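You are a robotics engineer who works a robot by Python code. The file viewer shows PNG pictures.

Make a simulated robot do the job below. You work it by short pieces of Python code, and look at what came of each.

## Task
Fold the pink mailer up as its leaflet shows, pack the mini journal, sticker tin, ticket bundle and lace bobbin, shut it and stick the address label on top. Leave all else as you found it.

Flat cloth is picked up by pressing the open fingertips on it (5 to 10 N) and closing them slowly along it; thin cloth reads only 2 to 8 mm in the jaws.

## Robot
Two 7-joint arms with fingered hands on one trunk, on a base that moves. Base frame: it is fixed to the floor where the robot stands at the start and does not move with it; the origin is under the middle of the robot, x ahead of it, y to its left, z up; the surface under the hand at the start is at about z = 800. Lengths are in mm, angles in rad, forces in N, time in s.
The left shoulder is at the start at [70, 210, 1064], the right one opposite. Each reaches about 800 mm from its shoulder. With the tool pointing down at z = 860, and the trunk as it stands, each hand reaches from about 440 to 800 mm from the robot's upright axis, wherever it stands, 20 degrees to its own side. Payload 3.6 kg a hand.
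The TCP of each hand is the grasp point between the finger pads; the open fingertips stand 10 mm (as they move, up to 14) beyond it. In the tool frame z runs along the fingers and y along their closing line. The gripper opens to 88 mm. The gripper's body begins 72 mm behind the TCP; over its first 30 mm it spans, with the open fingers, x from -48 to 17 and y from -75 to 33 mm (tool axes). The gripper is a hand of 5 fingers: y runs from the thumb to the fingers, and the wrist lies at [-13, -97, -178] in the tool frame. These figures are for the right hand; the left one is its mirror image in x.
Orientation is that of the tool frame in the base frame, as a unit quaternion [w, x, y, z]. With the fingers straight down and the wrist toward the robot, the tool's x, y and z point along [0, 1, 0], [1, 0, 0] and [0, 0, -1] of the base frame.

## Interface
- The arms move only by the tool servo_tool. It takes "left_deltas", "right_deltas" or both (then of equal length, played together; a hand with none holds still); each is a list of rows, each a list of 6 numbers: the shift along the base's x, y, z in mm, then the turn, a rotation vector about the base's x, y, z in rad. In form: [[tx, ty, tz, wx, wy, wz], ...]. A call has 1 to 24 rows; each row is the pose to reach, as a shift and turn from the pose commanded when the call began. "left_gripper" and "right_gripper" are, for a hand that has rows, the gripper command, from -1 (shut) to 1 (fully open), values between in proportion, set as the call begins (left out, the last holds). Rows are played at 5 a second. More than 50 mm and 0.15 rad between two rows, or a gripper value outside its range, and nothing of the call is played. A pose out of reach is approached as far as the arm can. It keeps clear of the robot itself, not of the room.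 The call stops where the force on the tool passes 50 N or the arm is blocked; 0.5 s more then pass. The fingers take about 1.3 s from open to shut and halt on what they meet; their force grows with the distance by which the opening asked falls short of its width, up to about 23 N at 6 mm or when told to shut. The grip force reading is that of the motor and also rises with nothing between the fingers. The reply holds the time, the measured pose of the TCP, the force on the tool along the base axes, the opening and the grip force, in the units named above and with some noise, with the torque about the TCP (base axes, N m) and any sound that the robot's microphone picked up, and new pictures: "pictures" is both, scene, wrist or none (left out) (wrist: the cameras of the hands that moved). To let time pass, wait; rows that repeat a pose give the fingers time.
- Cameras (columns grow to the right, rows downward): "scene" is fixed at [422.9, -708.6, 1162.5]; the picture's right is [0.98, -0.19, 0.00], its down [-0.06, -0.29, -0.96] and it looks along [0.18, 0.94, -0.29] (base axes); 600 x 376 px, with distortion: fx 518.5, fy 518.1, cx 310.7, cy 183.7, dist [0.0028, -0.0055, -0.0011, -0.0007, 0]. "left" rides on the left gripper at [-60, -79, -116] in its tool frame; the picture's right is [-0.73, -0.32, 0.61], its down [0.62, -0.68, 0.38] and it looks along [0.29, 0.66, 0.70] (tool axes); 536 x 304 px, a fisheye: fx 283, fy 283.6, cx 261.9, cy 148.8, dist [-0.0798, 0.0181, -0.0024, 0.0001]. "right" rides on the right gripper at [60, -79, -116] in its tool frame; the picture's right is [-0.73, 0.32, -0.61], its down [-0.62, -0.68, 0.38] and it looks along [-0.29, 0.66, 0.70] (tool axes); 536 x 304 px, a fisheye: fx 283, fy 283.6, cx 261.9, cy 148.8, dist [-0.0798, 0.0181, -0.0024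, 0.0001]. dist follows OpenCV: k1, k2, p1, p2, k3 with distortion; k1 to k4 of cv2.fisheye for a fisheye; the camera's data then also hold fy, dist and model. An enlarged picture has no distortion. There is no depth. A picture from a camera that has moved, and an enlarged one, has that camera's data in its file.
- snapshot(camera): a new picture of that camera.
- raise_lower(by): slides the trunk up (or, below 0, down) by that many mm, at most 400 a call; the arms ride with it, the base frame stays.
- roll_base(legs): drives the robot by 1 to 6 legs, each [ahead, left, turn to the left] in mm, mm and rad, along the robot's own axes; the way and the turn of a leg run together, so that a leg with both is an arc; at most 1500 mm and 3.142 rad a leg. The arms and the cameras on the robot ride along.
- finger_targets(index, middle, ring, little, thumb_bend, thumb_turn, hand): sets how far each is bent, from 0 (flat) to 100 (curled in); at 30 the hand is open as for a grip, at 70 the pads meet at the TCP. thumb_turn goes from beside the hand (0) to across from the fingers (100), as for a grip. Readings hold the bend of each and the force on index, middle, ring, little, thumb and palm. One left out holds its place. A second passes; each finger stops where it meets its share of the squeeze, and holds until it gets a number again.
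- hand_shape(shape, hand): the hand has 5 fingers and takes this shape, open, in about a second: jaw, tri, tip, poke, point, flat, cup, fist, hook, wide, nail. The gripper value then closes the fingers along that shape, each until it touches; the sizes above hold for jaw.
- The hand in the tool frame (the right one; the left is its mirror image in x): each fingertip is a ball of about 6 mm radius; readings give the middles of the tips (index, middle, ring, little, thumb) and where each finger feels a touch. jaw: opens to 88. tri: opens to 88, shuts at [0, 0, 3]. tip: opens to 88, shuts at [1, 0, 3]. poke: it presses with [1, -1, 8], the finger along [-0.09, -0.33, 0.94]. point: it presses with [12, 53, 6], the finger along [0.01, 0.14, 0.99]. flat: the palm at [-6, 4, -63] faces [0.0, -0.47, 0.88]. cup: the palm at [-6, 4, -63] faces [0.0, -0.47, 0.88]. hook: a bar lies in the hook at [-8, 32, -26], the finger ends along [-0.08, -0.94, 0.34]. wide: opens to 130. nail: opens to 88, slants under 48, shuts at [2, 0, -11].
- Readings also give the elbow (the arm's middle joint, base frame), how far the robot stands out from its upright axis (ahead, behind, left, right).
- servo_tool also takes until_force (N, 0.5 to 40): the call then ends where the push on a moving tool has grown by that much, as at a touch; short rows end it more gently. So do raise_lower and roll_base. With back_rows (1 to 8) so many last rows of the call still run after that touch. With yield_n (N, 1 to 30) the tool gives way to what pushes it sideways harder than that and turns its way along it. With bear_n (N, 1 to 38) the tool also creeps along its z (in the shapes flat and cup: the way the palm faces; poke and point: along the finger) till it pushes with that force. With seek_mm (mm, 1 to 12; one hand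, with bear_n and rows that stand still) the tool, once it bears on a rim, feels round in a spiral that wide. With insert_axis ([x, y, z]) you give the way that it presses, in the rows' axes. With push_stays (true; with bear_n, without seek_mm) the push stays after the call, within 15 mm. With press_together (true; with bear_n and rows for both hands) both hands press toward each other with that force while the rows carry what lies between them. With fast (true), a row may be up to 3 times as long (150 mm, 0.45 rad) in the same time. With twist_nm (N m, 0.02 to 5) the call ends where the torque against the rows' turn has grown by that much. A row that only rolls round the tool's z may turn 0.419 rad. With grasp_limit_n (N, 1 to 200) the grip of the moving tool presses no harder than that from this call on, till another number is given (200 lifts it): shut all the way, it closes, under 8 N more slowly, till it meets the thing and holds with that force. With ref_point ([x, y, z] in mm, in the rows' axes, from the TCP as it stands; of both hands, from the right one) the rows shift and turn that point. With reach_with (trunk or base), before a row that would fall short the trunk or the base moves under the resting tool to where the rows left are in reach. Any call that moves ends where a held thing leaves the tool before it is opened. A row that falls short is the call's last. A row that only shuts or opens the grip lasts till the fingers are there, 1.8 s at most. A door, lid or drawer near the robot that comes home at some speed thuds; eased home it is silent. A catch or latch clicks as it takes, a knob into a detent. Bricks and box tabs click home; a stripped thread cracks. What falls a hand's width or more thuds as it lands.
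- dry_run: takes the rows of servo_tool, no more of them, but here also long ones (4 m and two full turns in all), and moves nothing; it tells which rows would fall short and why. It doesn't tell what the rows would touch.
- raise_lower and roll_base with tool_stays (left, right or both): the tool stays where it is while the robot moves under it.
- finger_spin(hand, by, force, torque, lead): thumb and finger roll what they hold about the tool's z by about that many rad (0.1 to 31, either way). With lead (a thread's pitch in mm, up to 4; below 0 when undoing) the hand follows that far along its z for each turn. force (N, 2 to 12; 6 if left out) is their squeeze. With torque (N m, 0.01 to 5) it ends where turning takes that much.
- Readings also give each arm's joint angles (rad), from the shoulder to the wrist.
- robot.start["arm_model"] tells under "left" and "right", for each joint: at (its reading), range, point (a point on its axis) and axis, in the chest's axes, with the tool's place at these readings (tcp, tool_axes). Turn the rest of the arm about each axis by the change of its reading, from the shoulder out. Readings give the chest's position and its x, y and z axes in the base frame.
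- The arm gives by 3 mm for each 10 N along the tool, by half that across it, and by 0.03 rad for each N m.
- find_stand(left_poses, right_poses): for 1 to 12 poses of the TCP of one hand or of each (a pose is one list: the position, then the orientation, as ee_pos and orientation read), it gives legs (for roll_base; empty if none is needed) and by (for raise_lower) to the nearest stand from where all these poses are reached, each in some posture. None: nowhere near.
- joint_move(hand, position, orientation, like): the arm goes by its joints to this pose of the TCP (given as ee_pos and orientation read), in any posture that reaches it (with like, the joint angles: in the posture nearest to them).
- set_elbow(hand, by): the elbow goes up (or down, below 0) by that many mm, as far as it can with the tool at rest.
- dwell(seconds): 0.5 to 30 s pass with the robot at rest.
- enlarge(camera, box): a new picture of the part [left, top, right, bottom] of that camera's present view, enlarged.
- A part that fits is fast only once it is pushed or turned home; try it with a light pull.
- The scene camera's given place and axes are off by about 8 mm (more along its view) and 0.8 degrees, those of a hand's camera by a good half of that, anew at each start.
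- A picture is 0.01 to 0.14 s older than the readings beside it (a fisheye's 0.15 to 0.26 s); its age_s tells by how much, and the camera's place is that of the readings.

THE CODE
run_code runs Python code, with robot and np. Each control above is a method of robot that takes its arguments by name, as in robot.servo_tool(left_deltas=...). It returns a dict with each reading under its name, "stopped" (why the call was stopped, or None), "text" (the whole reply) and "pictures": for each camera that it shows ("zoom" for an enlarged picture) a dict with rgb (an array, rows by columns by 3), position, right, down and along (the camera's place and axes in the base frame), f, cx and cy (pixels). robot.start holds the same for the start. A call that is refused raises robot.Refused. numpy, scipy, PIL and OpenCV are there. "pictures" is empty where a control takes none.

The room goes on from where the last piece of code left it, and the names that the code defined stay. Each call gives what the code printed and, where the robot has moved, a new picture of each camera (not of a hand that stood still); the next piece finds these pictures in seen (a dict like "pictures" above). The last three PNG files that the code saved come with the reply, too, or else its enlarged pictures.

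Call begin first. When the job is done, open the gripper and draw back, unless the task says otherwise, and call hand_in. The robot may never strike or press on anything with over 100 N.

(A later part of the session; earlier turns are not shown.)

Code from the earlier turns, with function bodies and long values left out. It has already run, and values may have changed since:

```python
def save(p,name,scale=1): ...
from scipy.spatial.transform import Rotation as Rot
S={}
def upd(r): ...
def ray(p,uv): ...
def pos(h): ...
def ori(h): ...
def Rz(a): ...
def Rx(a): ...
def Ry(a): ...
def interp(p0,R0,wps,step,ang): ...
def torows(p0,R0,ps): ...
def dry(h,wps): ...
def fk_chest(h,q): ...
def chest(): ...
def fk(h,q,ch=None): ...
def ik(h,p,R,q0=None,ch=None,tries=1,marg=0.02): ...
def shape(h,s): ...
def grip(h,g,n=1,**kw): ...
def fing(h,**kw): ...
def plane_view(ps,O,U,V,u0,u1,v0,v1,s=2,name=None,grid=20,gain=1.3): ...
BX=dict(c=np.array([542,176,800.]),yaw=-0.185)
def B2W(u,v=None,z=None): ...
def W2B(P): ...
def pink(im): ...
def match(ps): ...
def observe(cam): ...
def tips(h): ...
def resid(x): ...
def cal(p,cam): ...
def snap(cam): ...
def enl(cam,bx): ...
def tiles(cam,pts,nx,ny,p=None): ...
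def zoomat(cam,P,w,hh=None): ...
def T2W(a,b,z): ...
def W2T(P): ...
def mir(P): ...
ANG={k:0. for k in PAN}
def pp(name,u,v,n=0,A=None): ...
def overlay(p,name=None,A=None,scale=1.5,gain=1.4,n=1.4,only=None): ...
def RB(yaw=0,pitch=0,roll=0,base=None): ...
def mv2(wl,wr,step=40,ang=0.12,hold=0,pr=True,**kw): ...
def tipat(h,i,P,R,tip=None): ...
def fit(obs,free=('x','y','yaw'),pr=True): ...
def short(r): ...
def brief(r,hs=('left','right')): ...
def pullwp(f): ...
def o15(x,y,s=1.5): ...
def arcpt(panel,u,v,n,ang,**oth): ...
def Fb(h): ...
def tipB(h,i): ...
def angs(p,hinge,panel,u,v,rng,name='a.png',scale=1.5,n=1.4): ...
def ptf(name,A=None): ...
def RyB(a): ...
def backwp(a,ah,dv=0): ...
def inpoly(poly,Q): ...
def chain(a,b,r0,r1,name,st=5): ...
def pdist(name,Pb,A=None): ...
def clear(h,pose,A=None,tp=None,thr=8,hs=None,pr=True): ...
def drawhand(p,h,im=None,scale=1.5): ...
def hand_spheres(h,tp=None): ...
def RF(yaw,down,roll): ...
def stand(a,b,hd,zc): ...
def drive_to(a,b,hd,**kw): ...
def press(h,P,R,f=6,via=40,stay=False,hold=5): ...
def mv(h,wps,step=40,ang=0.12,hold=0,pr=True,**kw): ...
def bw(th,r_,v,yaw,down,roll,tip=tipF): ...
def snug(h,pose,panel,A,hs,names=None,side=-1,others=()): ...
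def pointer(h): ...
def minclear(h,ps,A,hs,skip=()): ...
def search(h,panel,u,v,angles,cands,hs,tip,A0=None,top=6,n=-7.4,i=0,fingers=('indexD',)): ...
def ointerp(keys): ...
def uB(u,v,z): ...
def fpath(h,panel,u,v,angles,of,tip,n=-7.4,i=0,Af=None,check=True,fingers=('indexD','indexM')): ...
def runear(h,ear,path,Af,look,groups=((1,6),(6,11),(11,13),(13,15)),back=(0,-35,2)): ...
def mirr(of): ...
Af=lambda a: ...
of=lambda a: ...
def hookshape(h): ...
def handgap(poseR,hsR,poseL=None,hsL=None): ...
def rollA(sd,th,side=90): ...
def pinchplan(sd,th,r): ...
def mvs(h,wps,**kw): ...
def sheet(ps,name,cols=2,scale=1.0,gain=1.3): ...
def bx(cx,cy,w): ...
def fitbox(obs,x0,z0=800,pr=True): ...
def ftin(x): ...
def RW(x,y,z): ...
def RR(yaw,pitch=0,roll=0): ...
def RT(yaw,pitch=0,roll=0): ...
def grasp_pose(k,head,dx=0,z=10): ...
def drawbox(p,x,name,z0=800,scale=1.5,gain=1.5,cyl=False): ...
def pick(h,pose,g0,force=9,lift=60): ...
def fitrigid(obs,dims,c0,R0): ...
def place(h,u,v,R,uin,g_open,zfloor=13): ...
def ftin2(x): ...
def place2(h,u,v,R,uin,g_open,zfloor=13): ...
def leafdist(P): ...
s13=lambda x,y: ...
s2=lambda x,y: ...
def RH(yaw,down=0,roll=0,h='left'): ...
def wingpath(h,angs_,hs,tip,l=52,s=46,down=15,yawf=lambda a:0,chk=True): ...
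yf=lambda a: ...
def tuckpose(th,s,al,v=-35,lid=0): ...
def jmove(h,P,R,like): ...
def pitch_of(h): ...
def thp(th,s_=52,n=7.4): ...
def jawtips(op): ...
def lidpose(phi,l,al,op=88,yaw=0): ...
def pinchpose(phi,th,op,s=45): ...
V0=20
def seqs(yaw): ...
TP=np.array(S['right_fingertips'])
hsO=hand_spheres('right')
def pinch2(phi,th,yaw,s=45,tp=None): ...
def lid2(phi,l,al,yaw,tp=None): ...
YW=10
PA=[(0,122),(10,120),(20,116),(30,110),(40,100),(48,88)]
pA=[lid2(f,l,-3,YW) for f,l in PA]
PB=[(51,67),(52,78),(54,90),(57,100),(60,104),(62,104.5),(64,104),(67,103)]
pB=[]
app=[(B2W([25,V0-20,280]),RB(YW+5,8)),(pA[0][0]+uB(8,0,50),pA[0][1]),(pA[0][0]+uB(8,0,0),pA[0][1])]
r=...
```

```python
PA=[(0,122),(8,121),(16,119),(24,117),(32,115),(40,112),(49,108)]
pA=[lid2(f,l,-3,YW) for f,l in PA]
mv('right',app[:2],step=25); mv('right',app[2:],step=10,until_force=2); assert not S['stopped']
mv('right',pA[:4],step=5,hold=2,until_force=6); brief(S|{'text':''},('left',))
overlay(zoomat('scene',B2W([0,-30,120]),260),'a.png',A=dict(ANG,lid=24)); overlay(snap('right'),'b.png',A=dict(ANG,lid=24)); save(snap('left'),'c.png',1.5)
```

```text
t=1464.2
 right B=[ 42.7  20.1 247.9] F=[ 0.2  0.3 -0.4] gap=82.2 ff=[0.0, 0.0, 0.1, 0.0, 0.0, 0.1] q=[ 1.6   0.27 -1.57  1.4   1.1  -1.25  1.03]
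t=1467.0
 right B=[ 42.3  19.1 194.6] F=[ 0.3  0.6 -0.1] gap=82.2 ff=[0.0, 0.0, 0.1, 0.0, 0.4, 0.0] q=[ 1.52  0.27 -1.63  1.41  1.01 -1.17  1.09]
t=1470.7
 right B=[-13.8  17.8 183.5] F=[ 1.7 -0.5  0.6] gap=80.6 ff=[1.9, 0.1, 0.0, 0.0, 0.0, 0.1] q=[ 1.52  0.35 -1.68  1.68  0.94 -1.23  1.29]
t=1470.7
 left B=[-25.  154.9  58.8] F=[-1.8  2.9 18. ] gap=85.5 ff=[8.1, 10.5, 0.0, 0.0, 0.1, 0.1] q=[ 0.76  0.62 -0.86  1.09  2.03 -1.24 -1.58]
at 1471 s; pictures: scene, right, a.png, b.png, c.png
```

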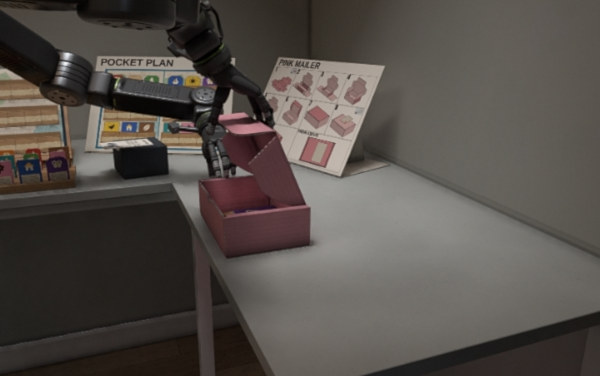

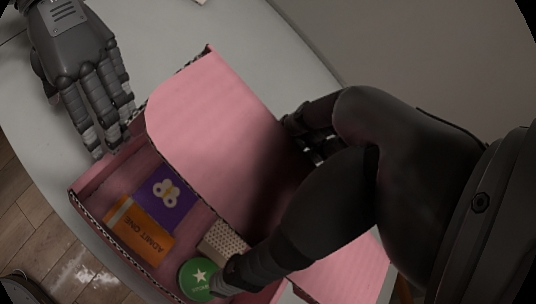

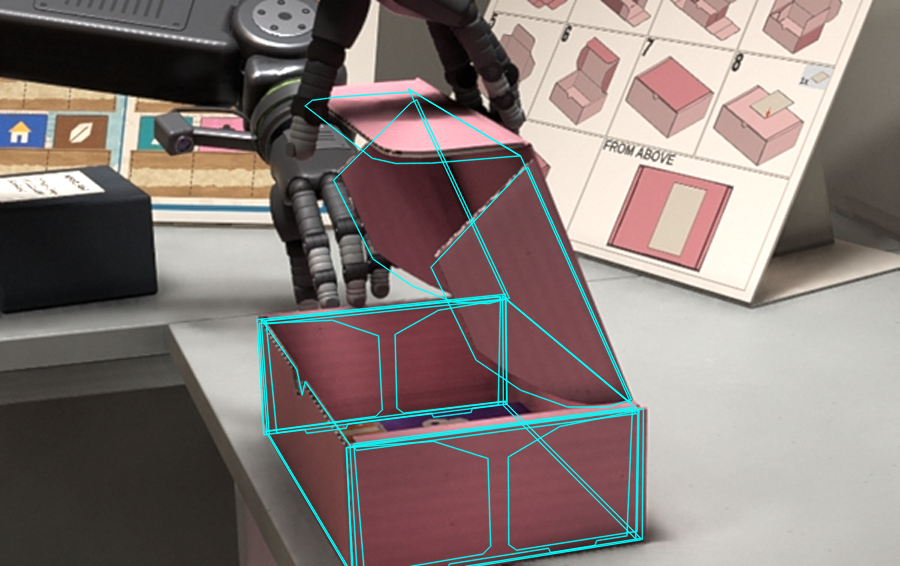

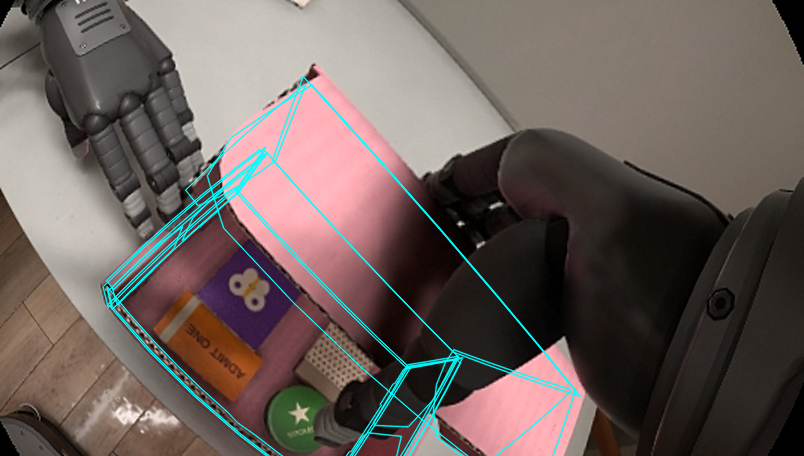

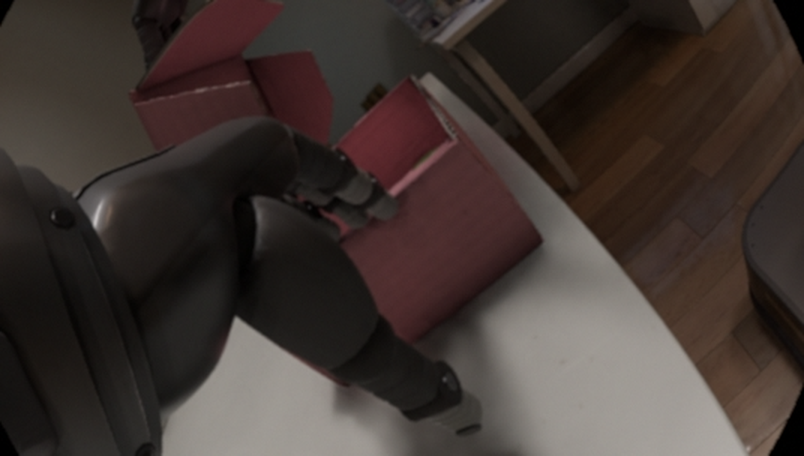

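```python
mv('right',pA[4:6],step=4,hold=2,until_force=5)
overlay(zoomat('scene',B2W([0,-30,110]),220),'a.png',A=dict(ANG,lid=38)); 
if not S['stopped']:
    mv('right',pA[6:],step=4,hold=2,until_force=5); brief(S|{'text':''},('left',))
    z=zoomat('scene',B2W([0,-30,110]),220); save(z,'b.png',1.5); pr_=snap('right'); overlay(pr_,'c.png',A=dict(ANG,lid=47),scale=2)
```

```text
t=1475.7
 right B=[-40.   16.6 165. ] F=[1.4 0.5 1.4] gap=79.7 ff=[2.0, 0.1, 0.0, 0.1, 0.0, 0.0] q=[ 1.55  0.36 -1.78  1.78  0.89 -1.22  1.42]
t=1478.2
 right B=[-50.   18.5 151.3] F=[ 1.6 -0.5  1.7] gap=79.1 ff=[1.4, 0.0, 0.1, 0.1, 0.0, 0.0] q=[ 1.52  0.36 -1.79  1.8   0.87 -1.22  1.44]
t=1478.2
 left B=[-24.9 154.6  58.8] F=[-0.8  3.1 17. ] gap=85.1 ff=[6.8, 11.3, 0.0, 0.0, 0.1, 0.0] q=[ 0.76  0.62 -0.86  1.08  2.02 -1.24 -1.58]
at 1479 s; pictures: scene, right, a.png, b.png, c.png
```

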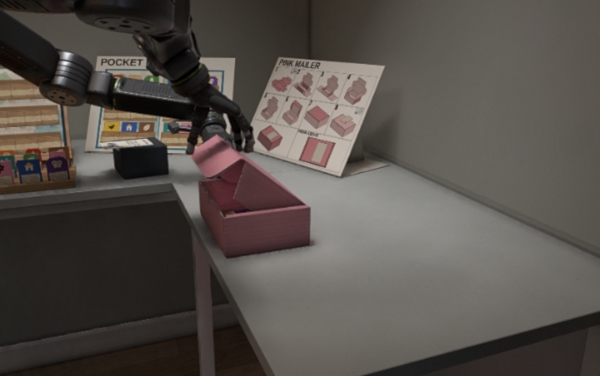

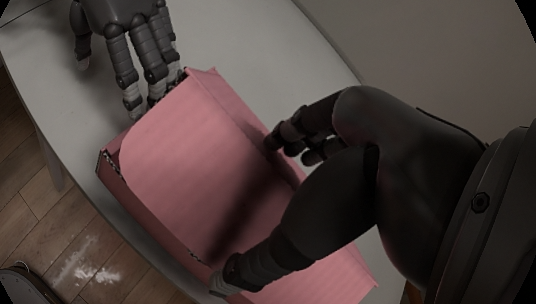

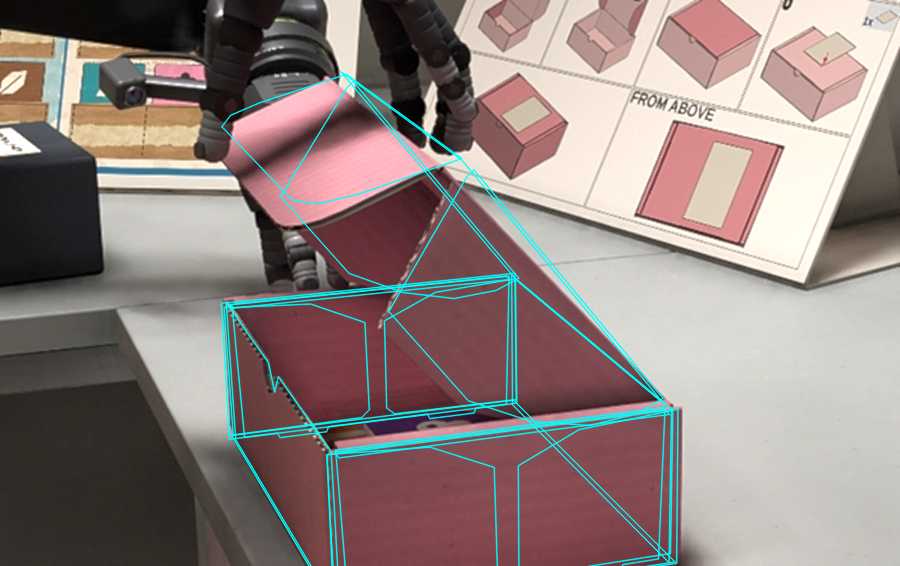

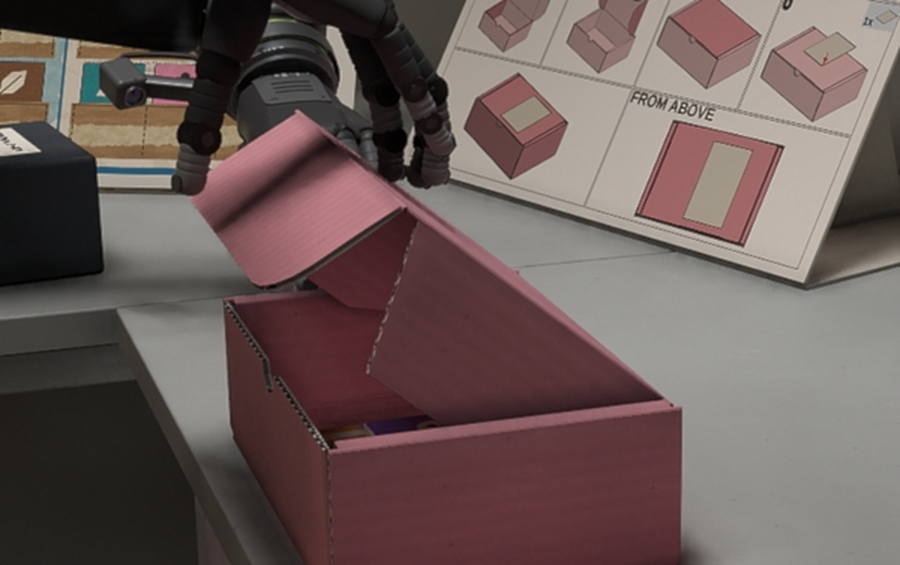

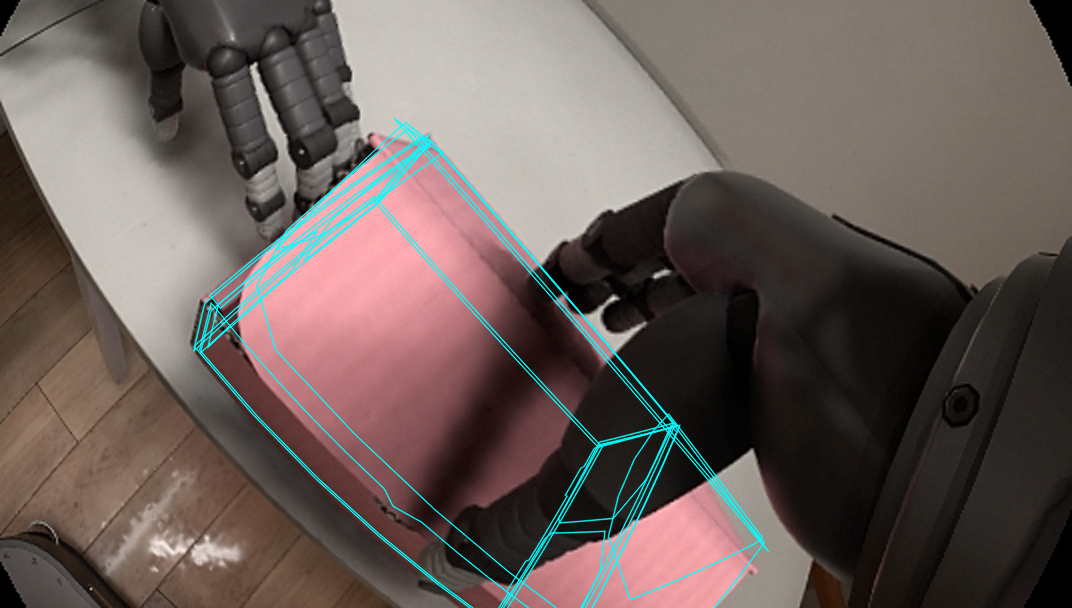

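```python
ANG.update(lid=50,tuck=67,wingR=89,wingL=88)
obsL=[(z,'lid',278,-96.8,-1,o15(403,208)),(z,'lid',278,96.8,-1,o15(297,111)),(z,'wingR',251,-157,0,o15(368,374)),(z,'wingR',271,-100,0,o15(416,223)),(z,'tuck',335,-87,0,o15(268,288)),(z,'tuck',335,87,0,o15(193,199)),
 (pr_,'lid',278,96.8,-1,s2(371,134)),(pr_,'lid',278,-96.8,-1,s2(755,572))]
c_keep=BX['c'].copy()
fit(obsL,free=('lid','tuck')); fit(obsL,free=('lid','tuck','x','z')); dLid=BX['c']-c_keep; print(np.round(Rz(BX['yaw']).T@dLid,1)); 
overlay(z,'a.png'); BX['c']=c_keep
print([np.round(tipB('right',i),1) for i in (0,1,4)])
```

```text
box T [ 90.3 161.9   0. ] yaw-TY 0.6 deg {'lid': np.float64(50.9), 'tuck': np.float64(68.5)} res [3.7 2.5 2.6 4.1 3.6 4.4 1.2 4.1]
box T [ 90.8 161.8   6.9] yaw-TY 0.6 deg {'lid': np.float64(53.1), 'tuck': np.float64(69.8)} res [0.1 2.3 0.8 2.6 3.1 3.8 0.3 1.7]
[ 0.5 -0.1  6.9]
[array([ -9.3,  31.4, 145.7]), array([1.000e-01, 1.750e+01, 1.466e+02]), array([-100.7,    9.3,  152.7])]
at 1479 s; pictures: a.png
```

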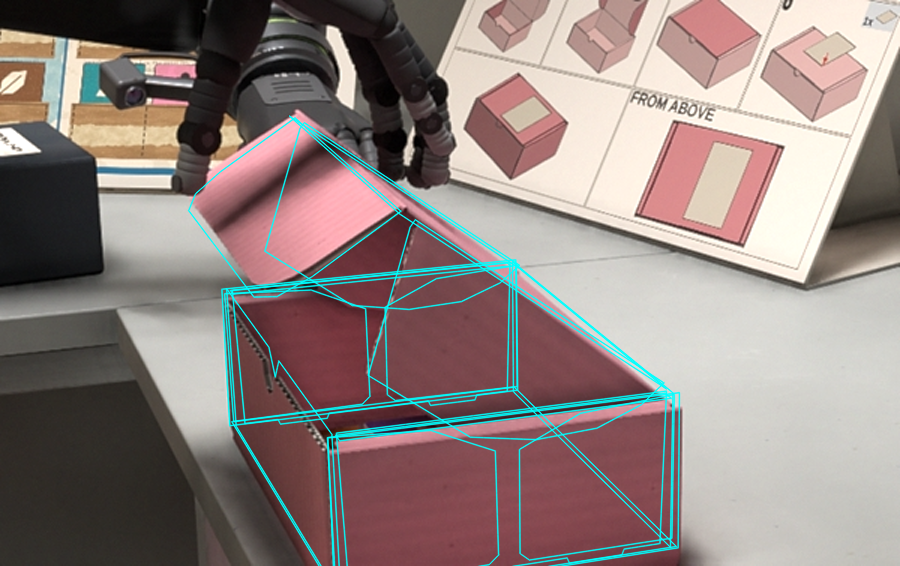

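```python
ANG.update(lid=51,tuck=68)
TP=np.array([[5.1,47.5,2],[-9.5,49.3,2.3],[-23.3,51,0.2],[-36,47,-16],[0.4,-50,1.6]])
V0=12
PB=[(51,66),(52,78),(53,88),(55,97),(57,102)]; pB=[pinch2(f,t,YW,s=44)[0] for f,t in PB]
mv('right',pB,step=4,ang=0.04,hold=2,until_force=7); brief(S|{'text':''},('left',)); print([np.round(tipB('right',i),1) for i in (0,1,4)],S['right_finger forces'])
z=zoomat('scene',B2W([-40,-60,95]),130); save(z,'a.png',1.5); overlay(z,'b.png',A=dict(ANG,lid=57,tuck=102)); pl=snap('left'); overlay(pl,'c.png',A=dict(ANG,lid=57,tuck=102),scale=2)
```

```text
t=1484.8
 right B=[-18.9  21.3 109.9] F=[-3.2  0.   1.7] gap=78.9 ff=[0.0, 0.0, 0.0, 0.1, 3.3, 0.0] q=[ 1.44  0.31 -1.83  1.64  0.76 -1.1   1.43]
t=1484.8
 left B=[-24.8 154.6  58.8] F=[-0.6  2.8 17.1] gap=85.0 ff=[6.1, 11.3, 0.0, 0.1, 0.1, 0.0] q=[ 0.76  0.62 -0.86  1.08  2.02 -1.24 -1.58]
  
[array([ 27.7,  34.3, 105.6]), array([ 31.4,  20.2, 107.2]), array([-66.4,  12.7, 110.1])] [0.0, 0.0, 0.0, 0.1, 3.3, 0.0]
at 1486 s; pictures: scene, right, a.png, b.png, c.png
```

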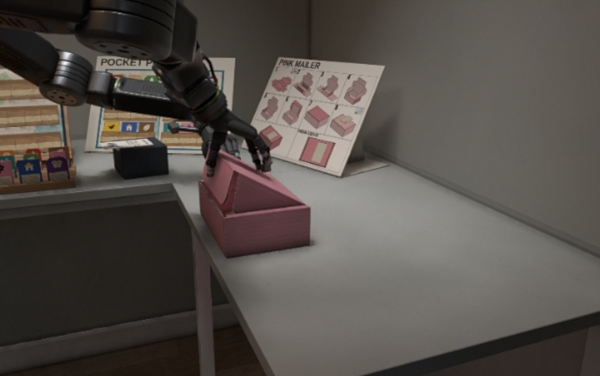

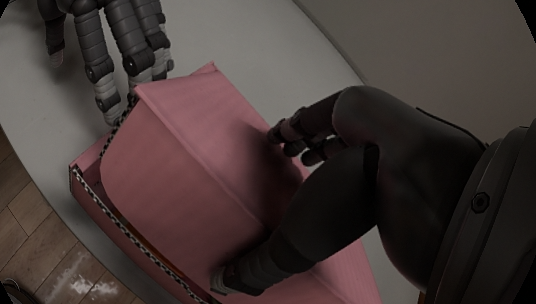

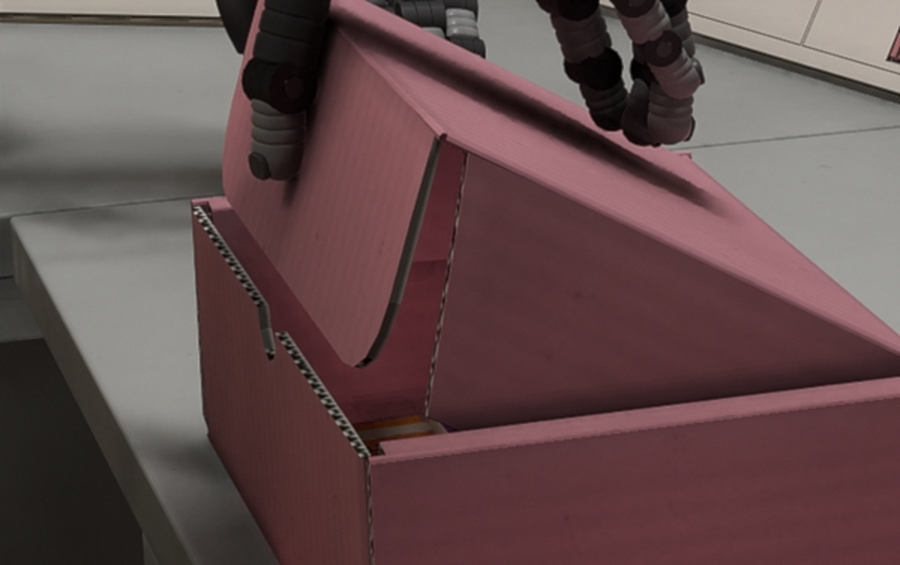

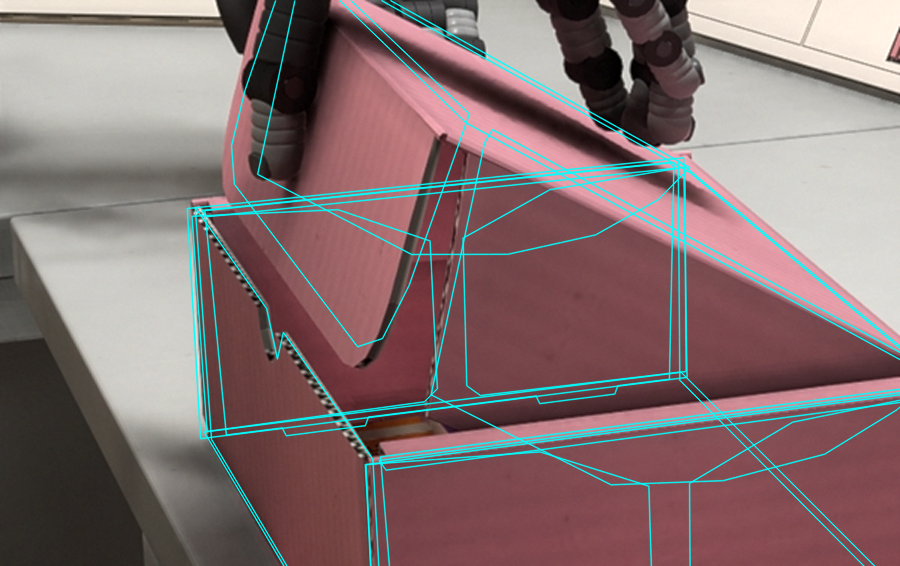

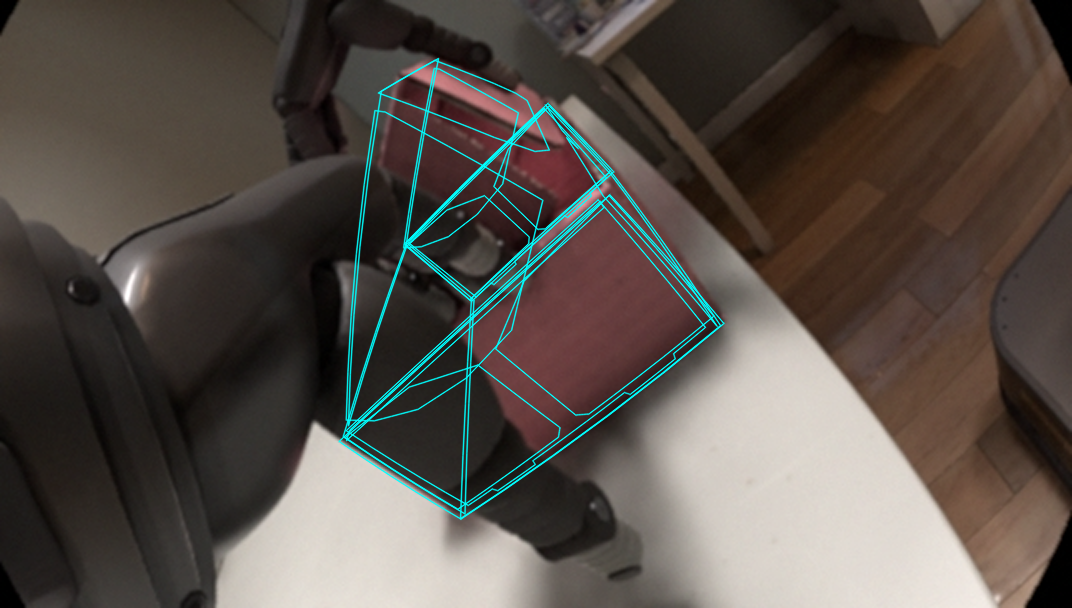

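```python
def onv(p,px,v):
    o,d=ray(p,px); ob=W2B(o); db=Rz(BX['yaw']).T@d; return ob+db*(v-ob[1])/db[1]
for nm,px,v in[('tuck tip R',(353,366),-72),('tuck tip L',(230,205),72),('wall R',(364,452),-105),('wall L',(199,209),105),('notch R',(283,335),-10),('lid corner R',(443,135),-96.8)]: print(nm,np.round(onv(z,o15(*px),v),1))
zr=zoomat('right',B2W([-70,60,75]),150); save(zr,'a.png',1.4)
```

```text
tuck tip R [-67.  -72.   81.2]
tuck tip L [-67.1  72.   80. ]
wall R [ -72.5 -105.    72. ]
wall L [-69.7 105.   69.8]
notch R [-70.8 -10.   69.5]
lid corner R [-49.6 -96.8 142.3]
at 1488 s; pictures: a.png
```

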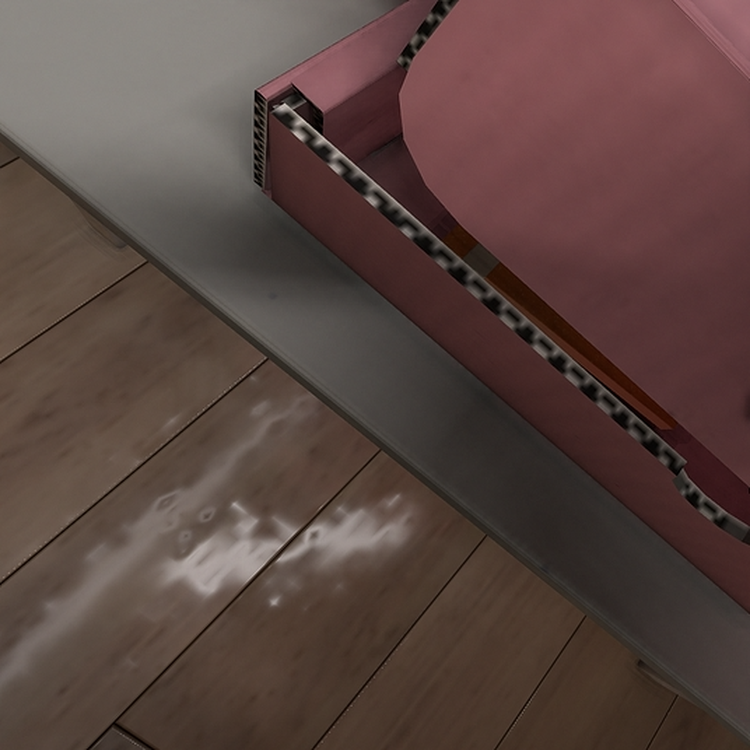

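```python
def about_hinge(ps_,deg):
    H=B2W([71.3,0,71]); Rr_=Rot.from_rotvec(-Rz(BX['yaw'])[:,1]*np.radians(deg)).as_matrix(); return (H+Rr_@(ps_[0]-H),Rr_@ps_[1])
cur=(pos('right')+uB(0.5,0,0),ori('right'))
mv('right',[about_hinge(cur,d) for d in(2,4,6,8)],step=2,hold=2,until_force=6); print([np.round(tipB('right',i),1) for i in (0,1,4)],S['right_finger forces'])
z=zoomat('scene',B2W([-40,-60,95]),130); save(z,'a.png',1.5); zr=zoomat('right',B2W([-70,60,75]),150); save(zr,'b.png',1.4)
```

```text
t=1492.1
 right B=[-22.9  20.8  97.6] F=[-3.4  0.6  2.2] gap=78.8 ff=[0.1, 0.0, 0.1, 0.0, 3.0, 0.0] q=[ 1.41  0.32 -1.89  1.71  0.52 -1.13  1.59]
[array([23.9, 33.7, 99.8]), array([ 27.3,  19.6, 101.9]), array([-70.8,  13.4,  90.4])] [0.1, 0.0, 0.1, 0.0, 3.0, 0.0]
at 1493 s; pictures: scene, right, a.png, b.png
```

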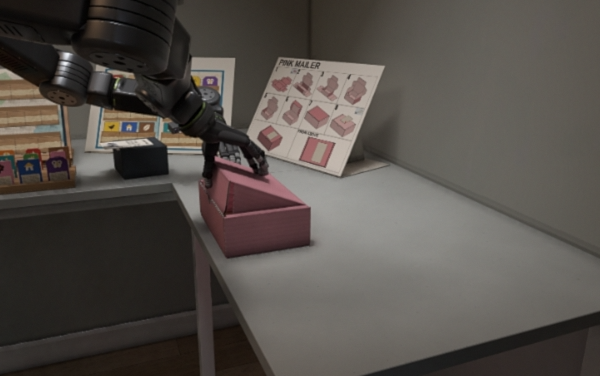

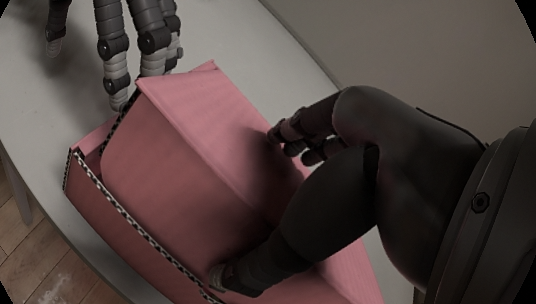

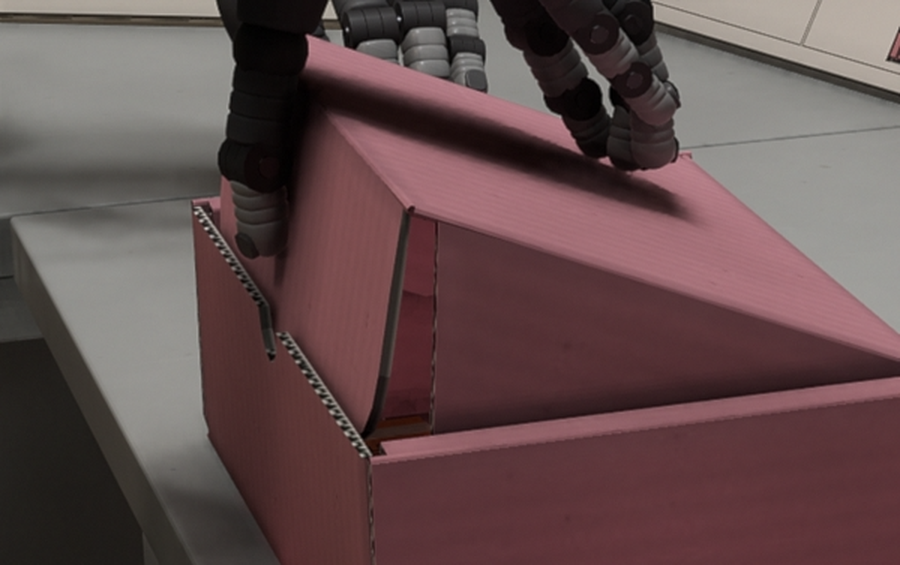

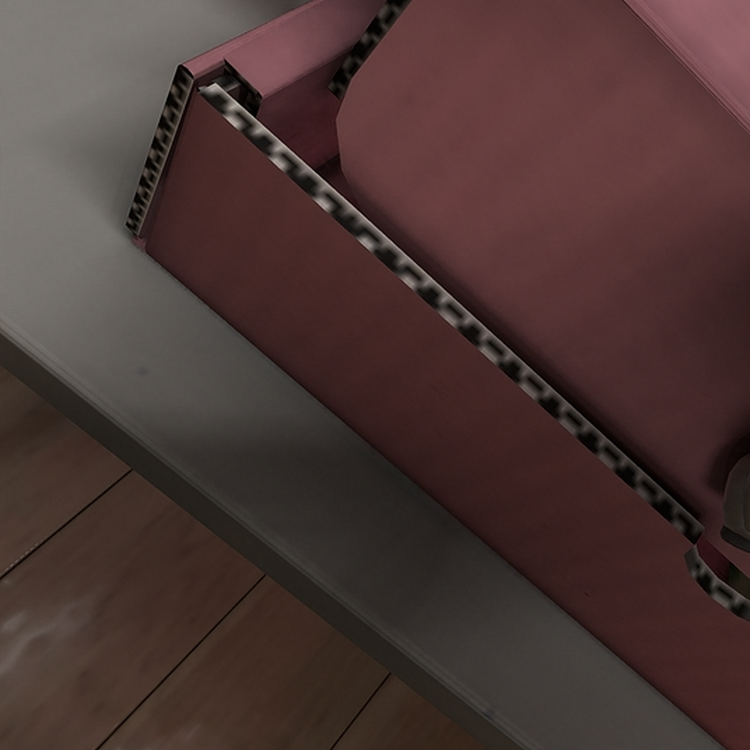

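```python
cur=(pos('right'),ori('right')); mv('right',[about_hinge(cur,2.5)],step=2,hold=1,until_force=6,pr=False)
def about_pt(ps_,H,deg):
    Rr_=Rot.from_rotvec(-Rz(BX['yaw'])[:,1]*np.radians(deg)).as_matrix(); return (H+Rr_@(ps_[0]-H),Rr_@ps_[1])
cur=(pos('right'),ori('right')); H=B2W(tipB('right',4))
for d in(-2,-3.5,-5,-6.5):
    mv('right',[about_pt(cur,H,d)],step=2,hold=2,pr=False); ff=S['right_finger forces']; print(d,ff,[np.round(tipB('right',i),1) for i in (0,4)])
    if sum(ff[:3])>1.2: break
z=zoomat('scene',B2W([-40,-60,95]),130); save(z,'a.png',1.5)
```

```text
-2 [1.6, 0.1, 0.0, 0.0, 3.0, 0.0] [array([25.1, 34.8, 94. ]), array([-68.9,  14.5,  83.2])]
at 1497 s; pictures: scene, right, a.png
```

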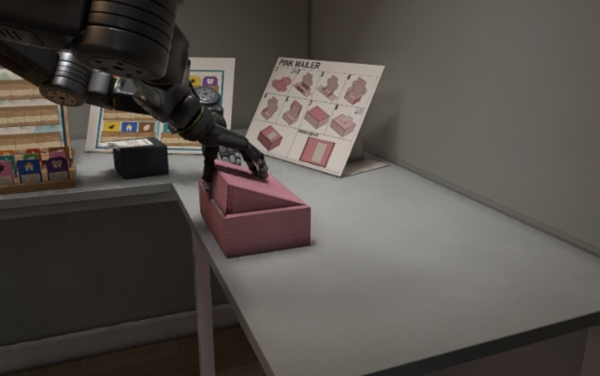

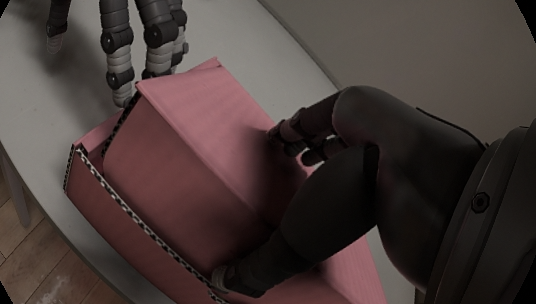

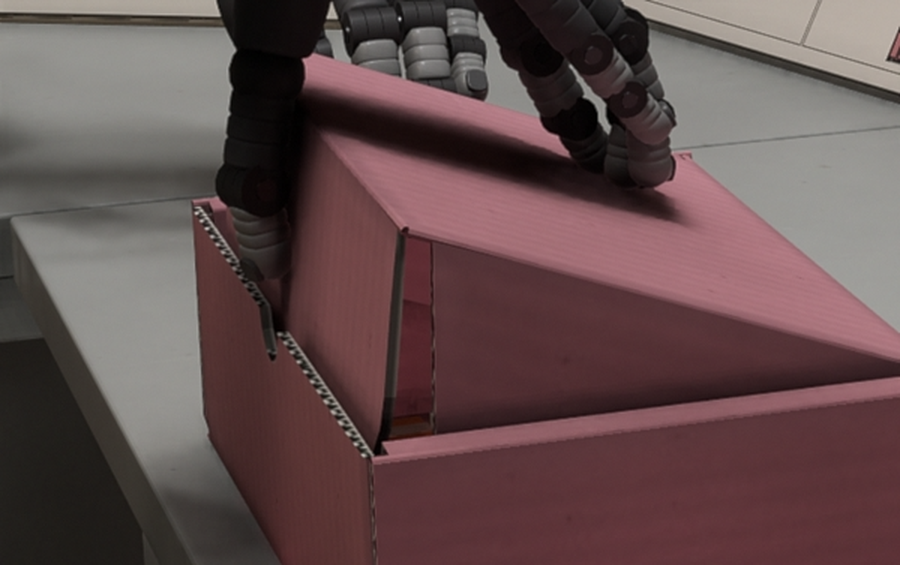

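```python
def idx(u,z_,al,v=33,yaw=YW): return tipat('right',0,B2W([u,v,z_]),RB(yaw,al),TP[0])
print(pitch_of('right'))
mv('right',[idx(14,97,3),idx(0,100,-1),idx(-25,104,-1)],step=4,ang=0.04,hold=1,until_force=8); print(S['right_finger forces'])
z=zoomat('scene',B2W([-20,-60,70]),160); save(z,'a.png',1.5)
mv('right',[idx(-32,92,-1),idx(-36,83,-1)],step=3,hold=2,until_force=8); print(S['right_finger forces'],np.round(tipB('right',0),1)); brief(S|{'text':''},('left',))
z=zoomat('scene',B2W([-20,-60,70]),160); save(z,'b.png',1.5)
```

```text
8.113874557902461
t=1502.8
 right B=[-72.6  19.1 107. ] F=[ 0.2 -0.   2.6] gap=86.3 ff=[0.0, 1.4, 0.0, 0.1, 0.0, 0.0] q=[ 1.44  0.36 -1.86  1.85  0.69 -1.22  1.57]
[0.0, 1.4, 0.0, 0.1, 0.0, 0.0]
t=1505.3
 right B=[-80.8  18.8  85.8] F=[ 0.4 -1.1  2. ] gap=87.0 ff=[0.1, 1.4, 0.0, 0.1, 0.0, 0.1] q=[ 1.4   0.35 -1.88  1.84  0.65 -1.22  1.59]
[0.1, 1.4, 0.0, 0.1, 0.0, 0.1] [-34.3  31.6  80.9]
t=1505.3
 left B=[-25.8 155.5  58.4] F=[-0.3  2.3 17.3] gap=85.5 ff=[9.2, 10.2, 0.1, 0.0, 0.0, 0.1] q=[ 0.76  0.62 -0.86  1.09  2.02 -1.24 -1.57]
at 1505 s; pictures: scene, right, a.png, b.png
```

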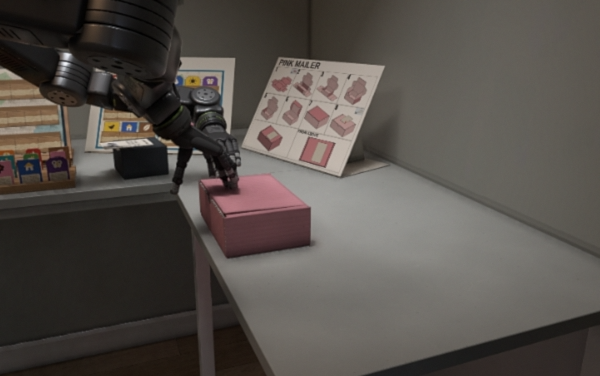

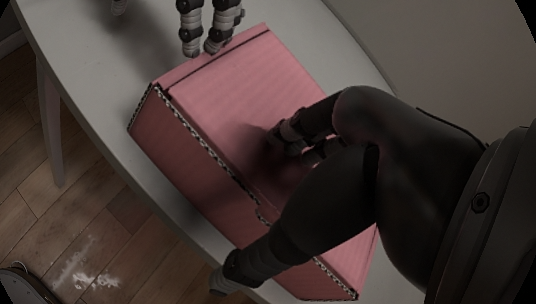

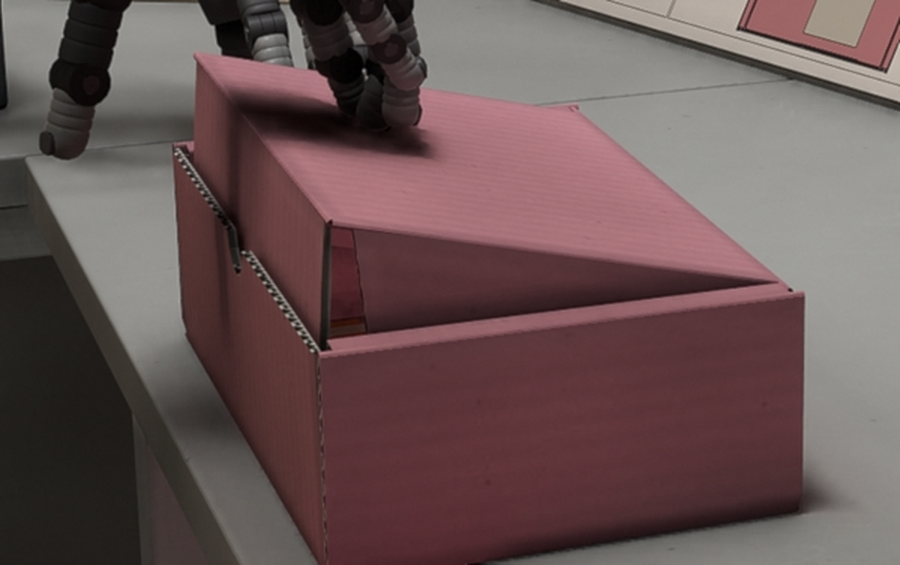

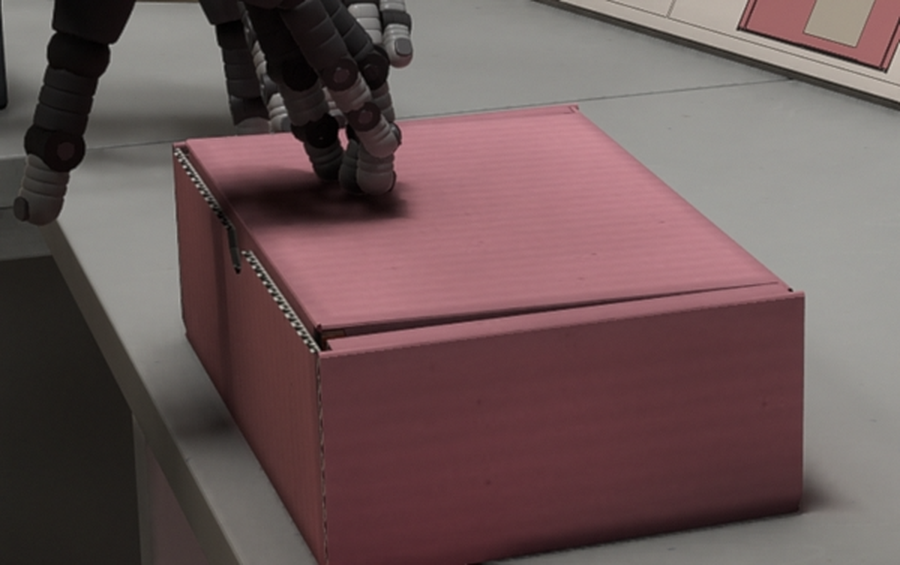

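```python
mv('right',[idx(-37,70,-1)],step=1.5,hold=1,until_force=5); print(S['right_finger forces'],[np.round(tipB('right',i),1) for i in(0,1)])
z=zoomat('scene',B2W([-20,-60,70]),160); save(z,'a.png',1.5)
mv('right',[idx(-37,84,-1),idx(-37,110,-1)],step=4,hold=1)
r=upd(robot.dwell(seconds=3))
z=zoomat('scene',B2W([-20,-60,70]),160); save(z,'b.png',1.5)
```

```text
t=1507.5
 right B=[-80.6  20.4  79.4] F=[-0.3 -0.5  3.2] gap=87.0 ff=[0.0, 3.1, 0.0, 0.0, 0.0, 0.0] q=[ 1.39  0.35 -1.89  1.84  0.62 -1.2   1.61]
  stopped in row 8 (right hand): the force on the tool changed by as much as was asked; the commanded pose now lies on the row's line, as far along as the tool got
[0.0, 3.1, 0.0, 0.0, 0.0, 0.0] [array([-34. ,  33.4,  74.9]), array([-31. ,  20.1,  74.4])]
t=1510.7
 right B=[-85.6  19.3 112.6] F=[0.4 0.  0. ] gap=87.0 ff=[0.0, 0.0, 0.1, 0.1, 0.0, 0.0] q=[ 1.44  0.37 -1.84  1.91  0.69 -1.26  1.59]
at 1514 s; pictures: scene, right, a.png, b.png
```

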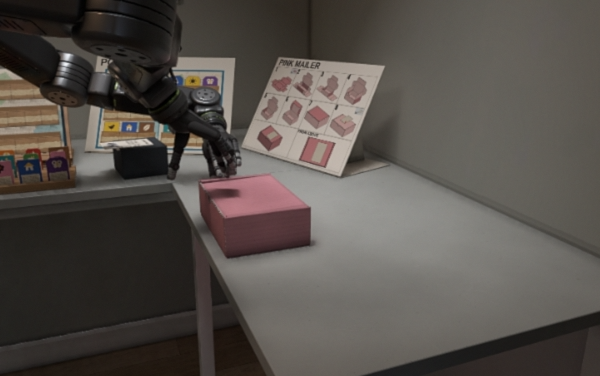

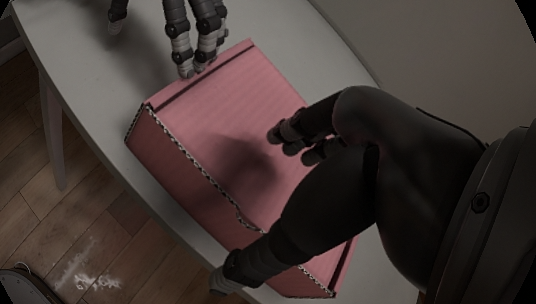

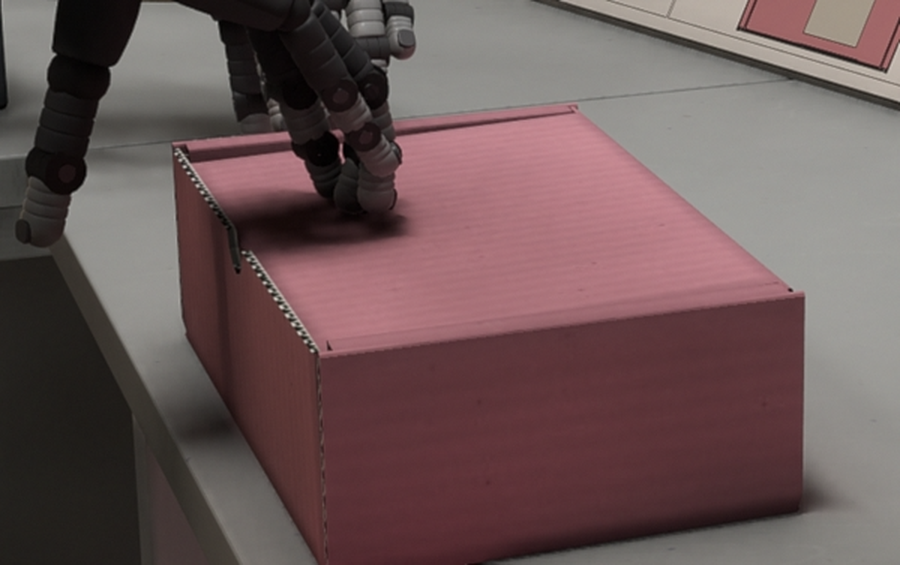

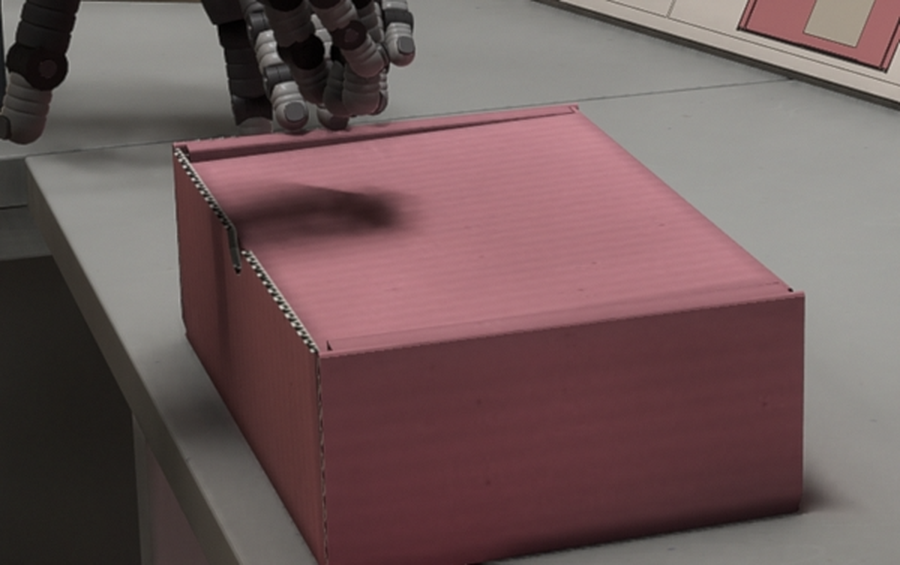

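```python
ANG.update(lid=92,tuck=86,wingL=89,wingR=89)
mv('left',[(pos('left')+uB(0,0,8),None),(pos('left')+uB(0,10,60),None)],step=4)
mv('right',[(B2W([-60,-60,170]),RB(20,5)),(B2W([-30,-230,330]),RB(45,20))],pr=False)
zs=enl('scene',[90,125,180,185]); save(zs,'a.png',1.7); save(snap('scene'),'b.png',1.5)
```

```text
t=1517.4
 left B=[-24.7 165.  118.3] F=[-0.3  0.1 -0.1] gap=86.8 ff=[0.0, 0.1, 0.1, 0.0, 0.0, 0.0] q=[ 0.8   0.71 -0.81  1.25  2.02 -1.27 -1.43]
at 1520 s; pictures: scene, right, left, a.png, b.png
```

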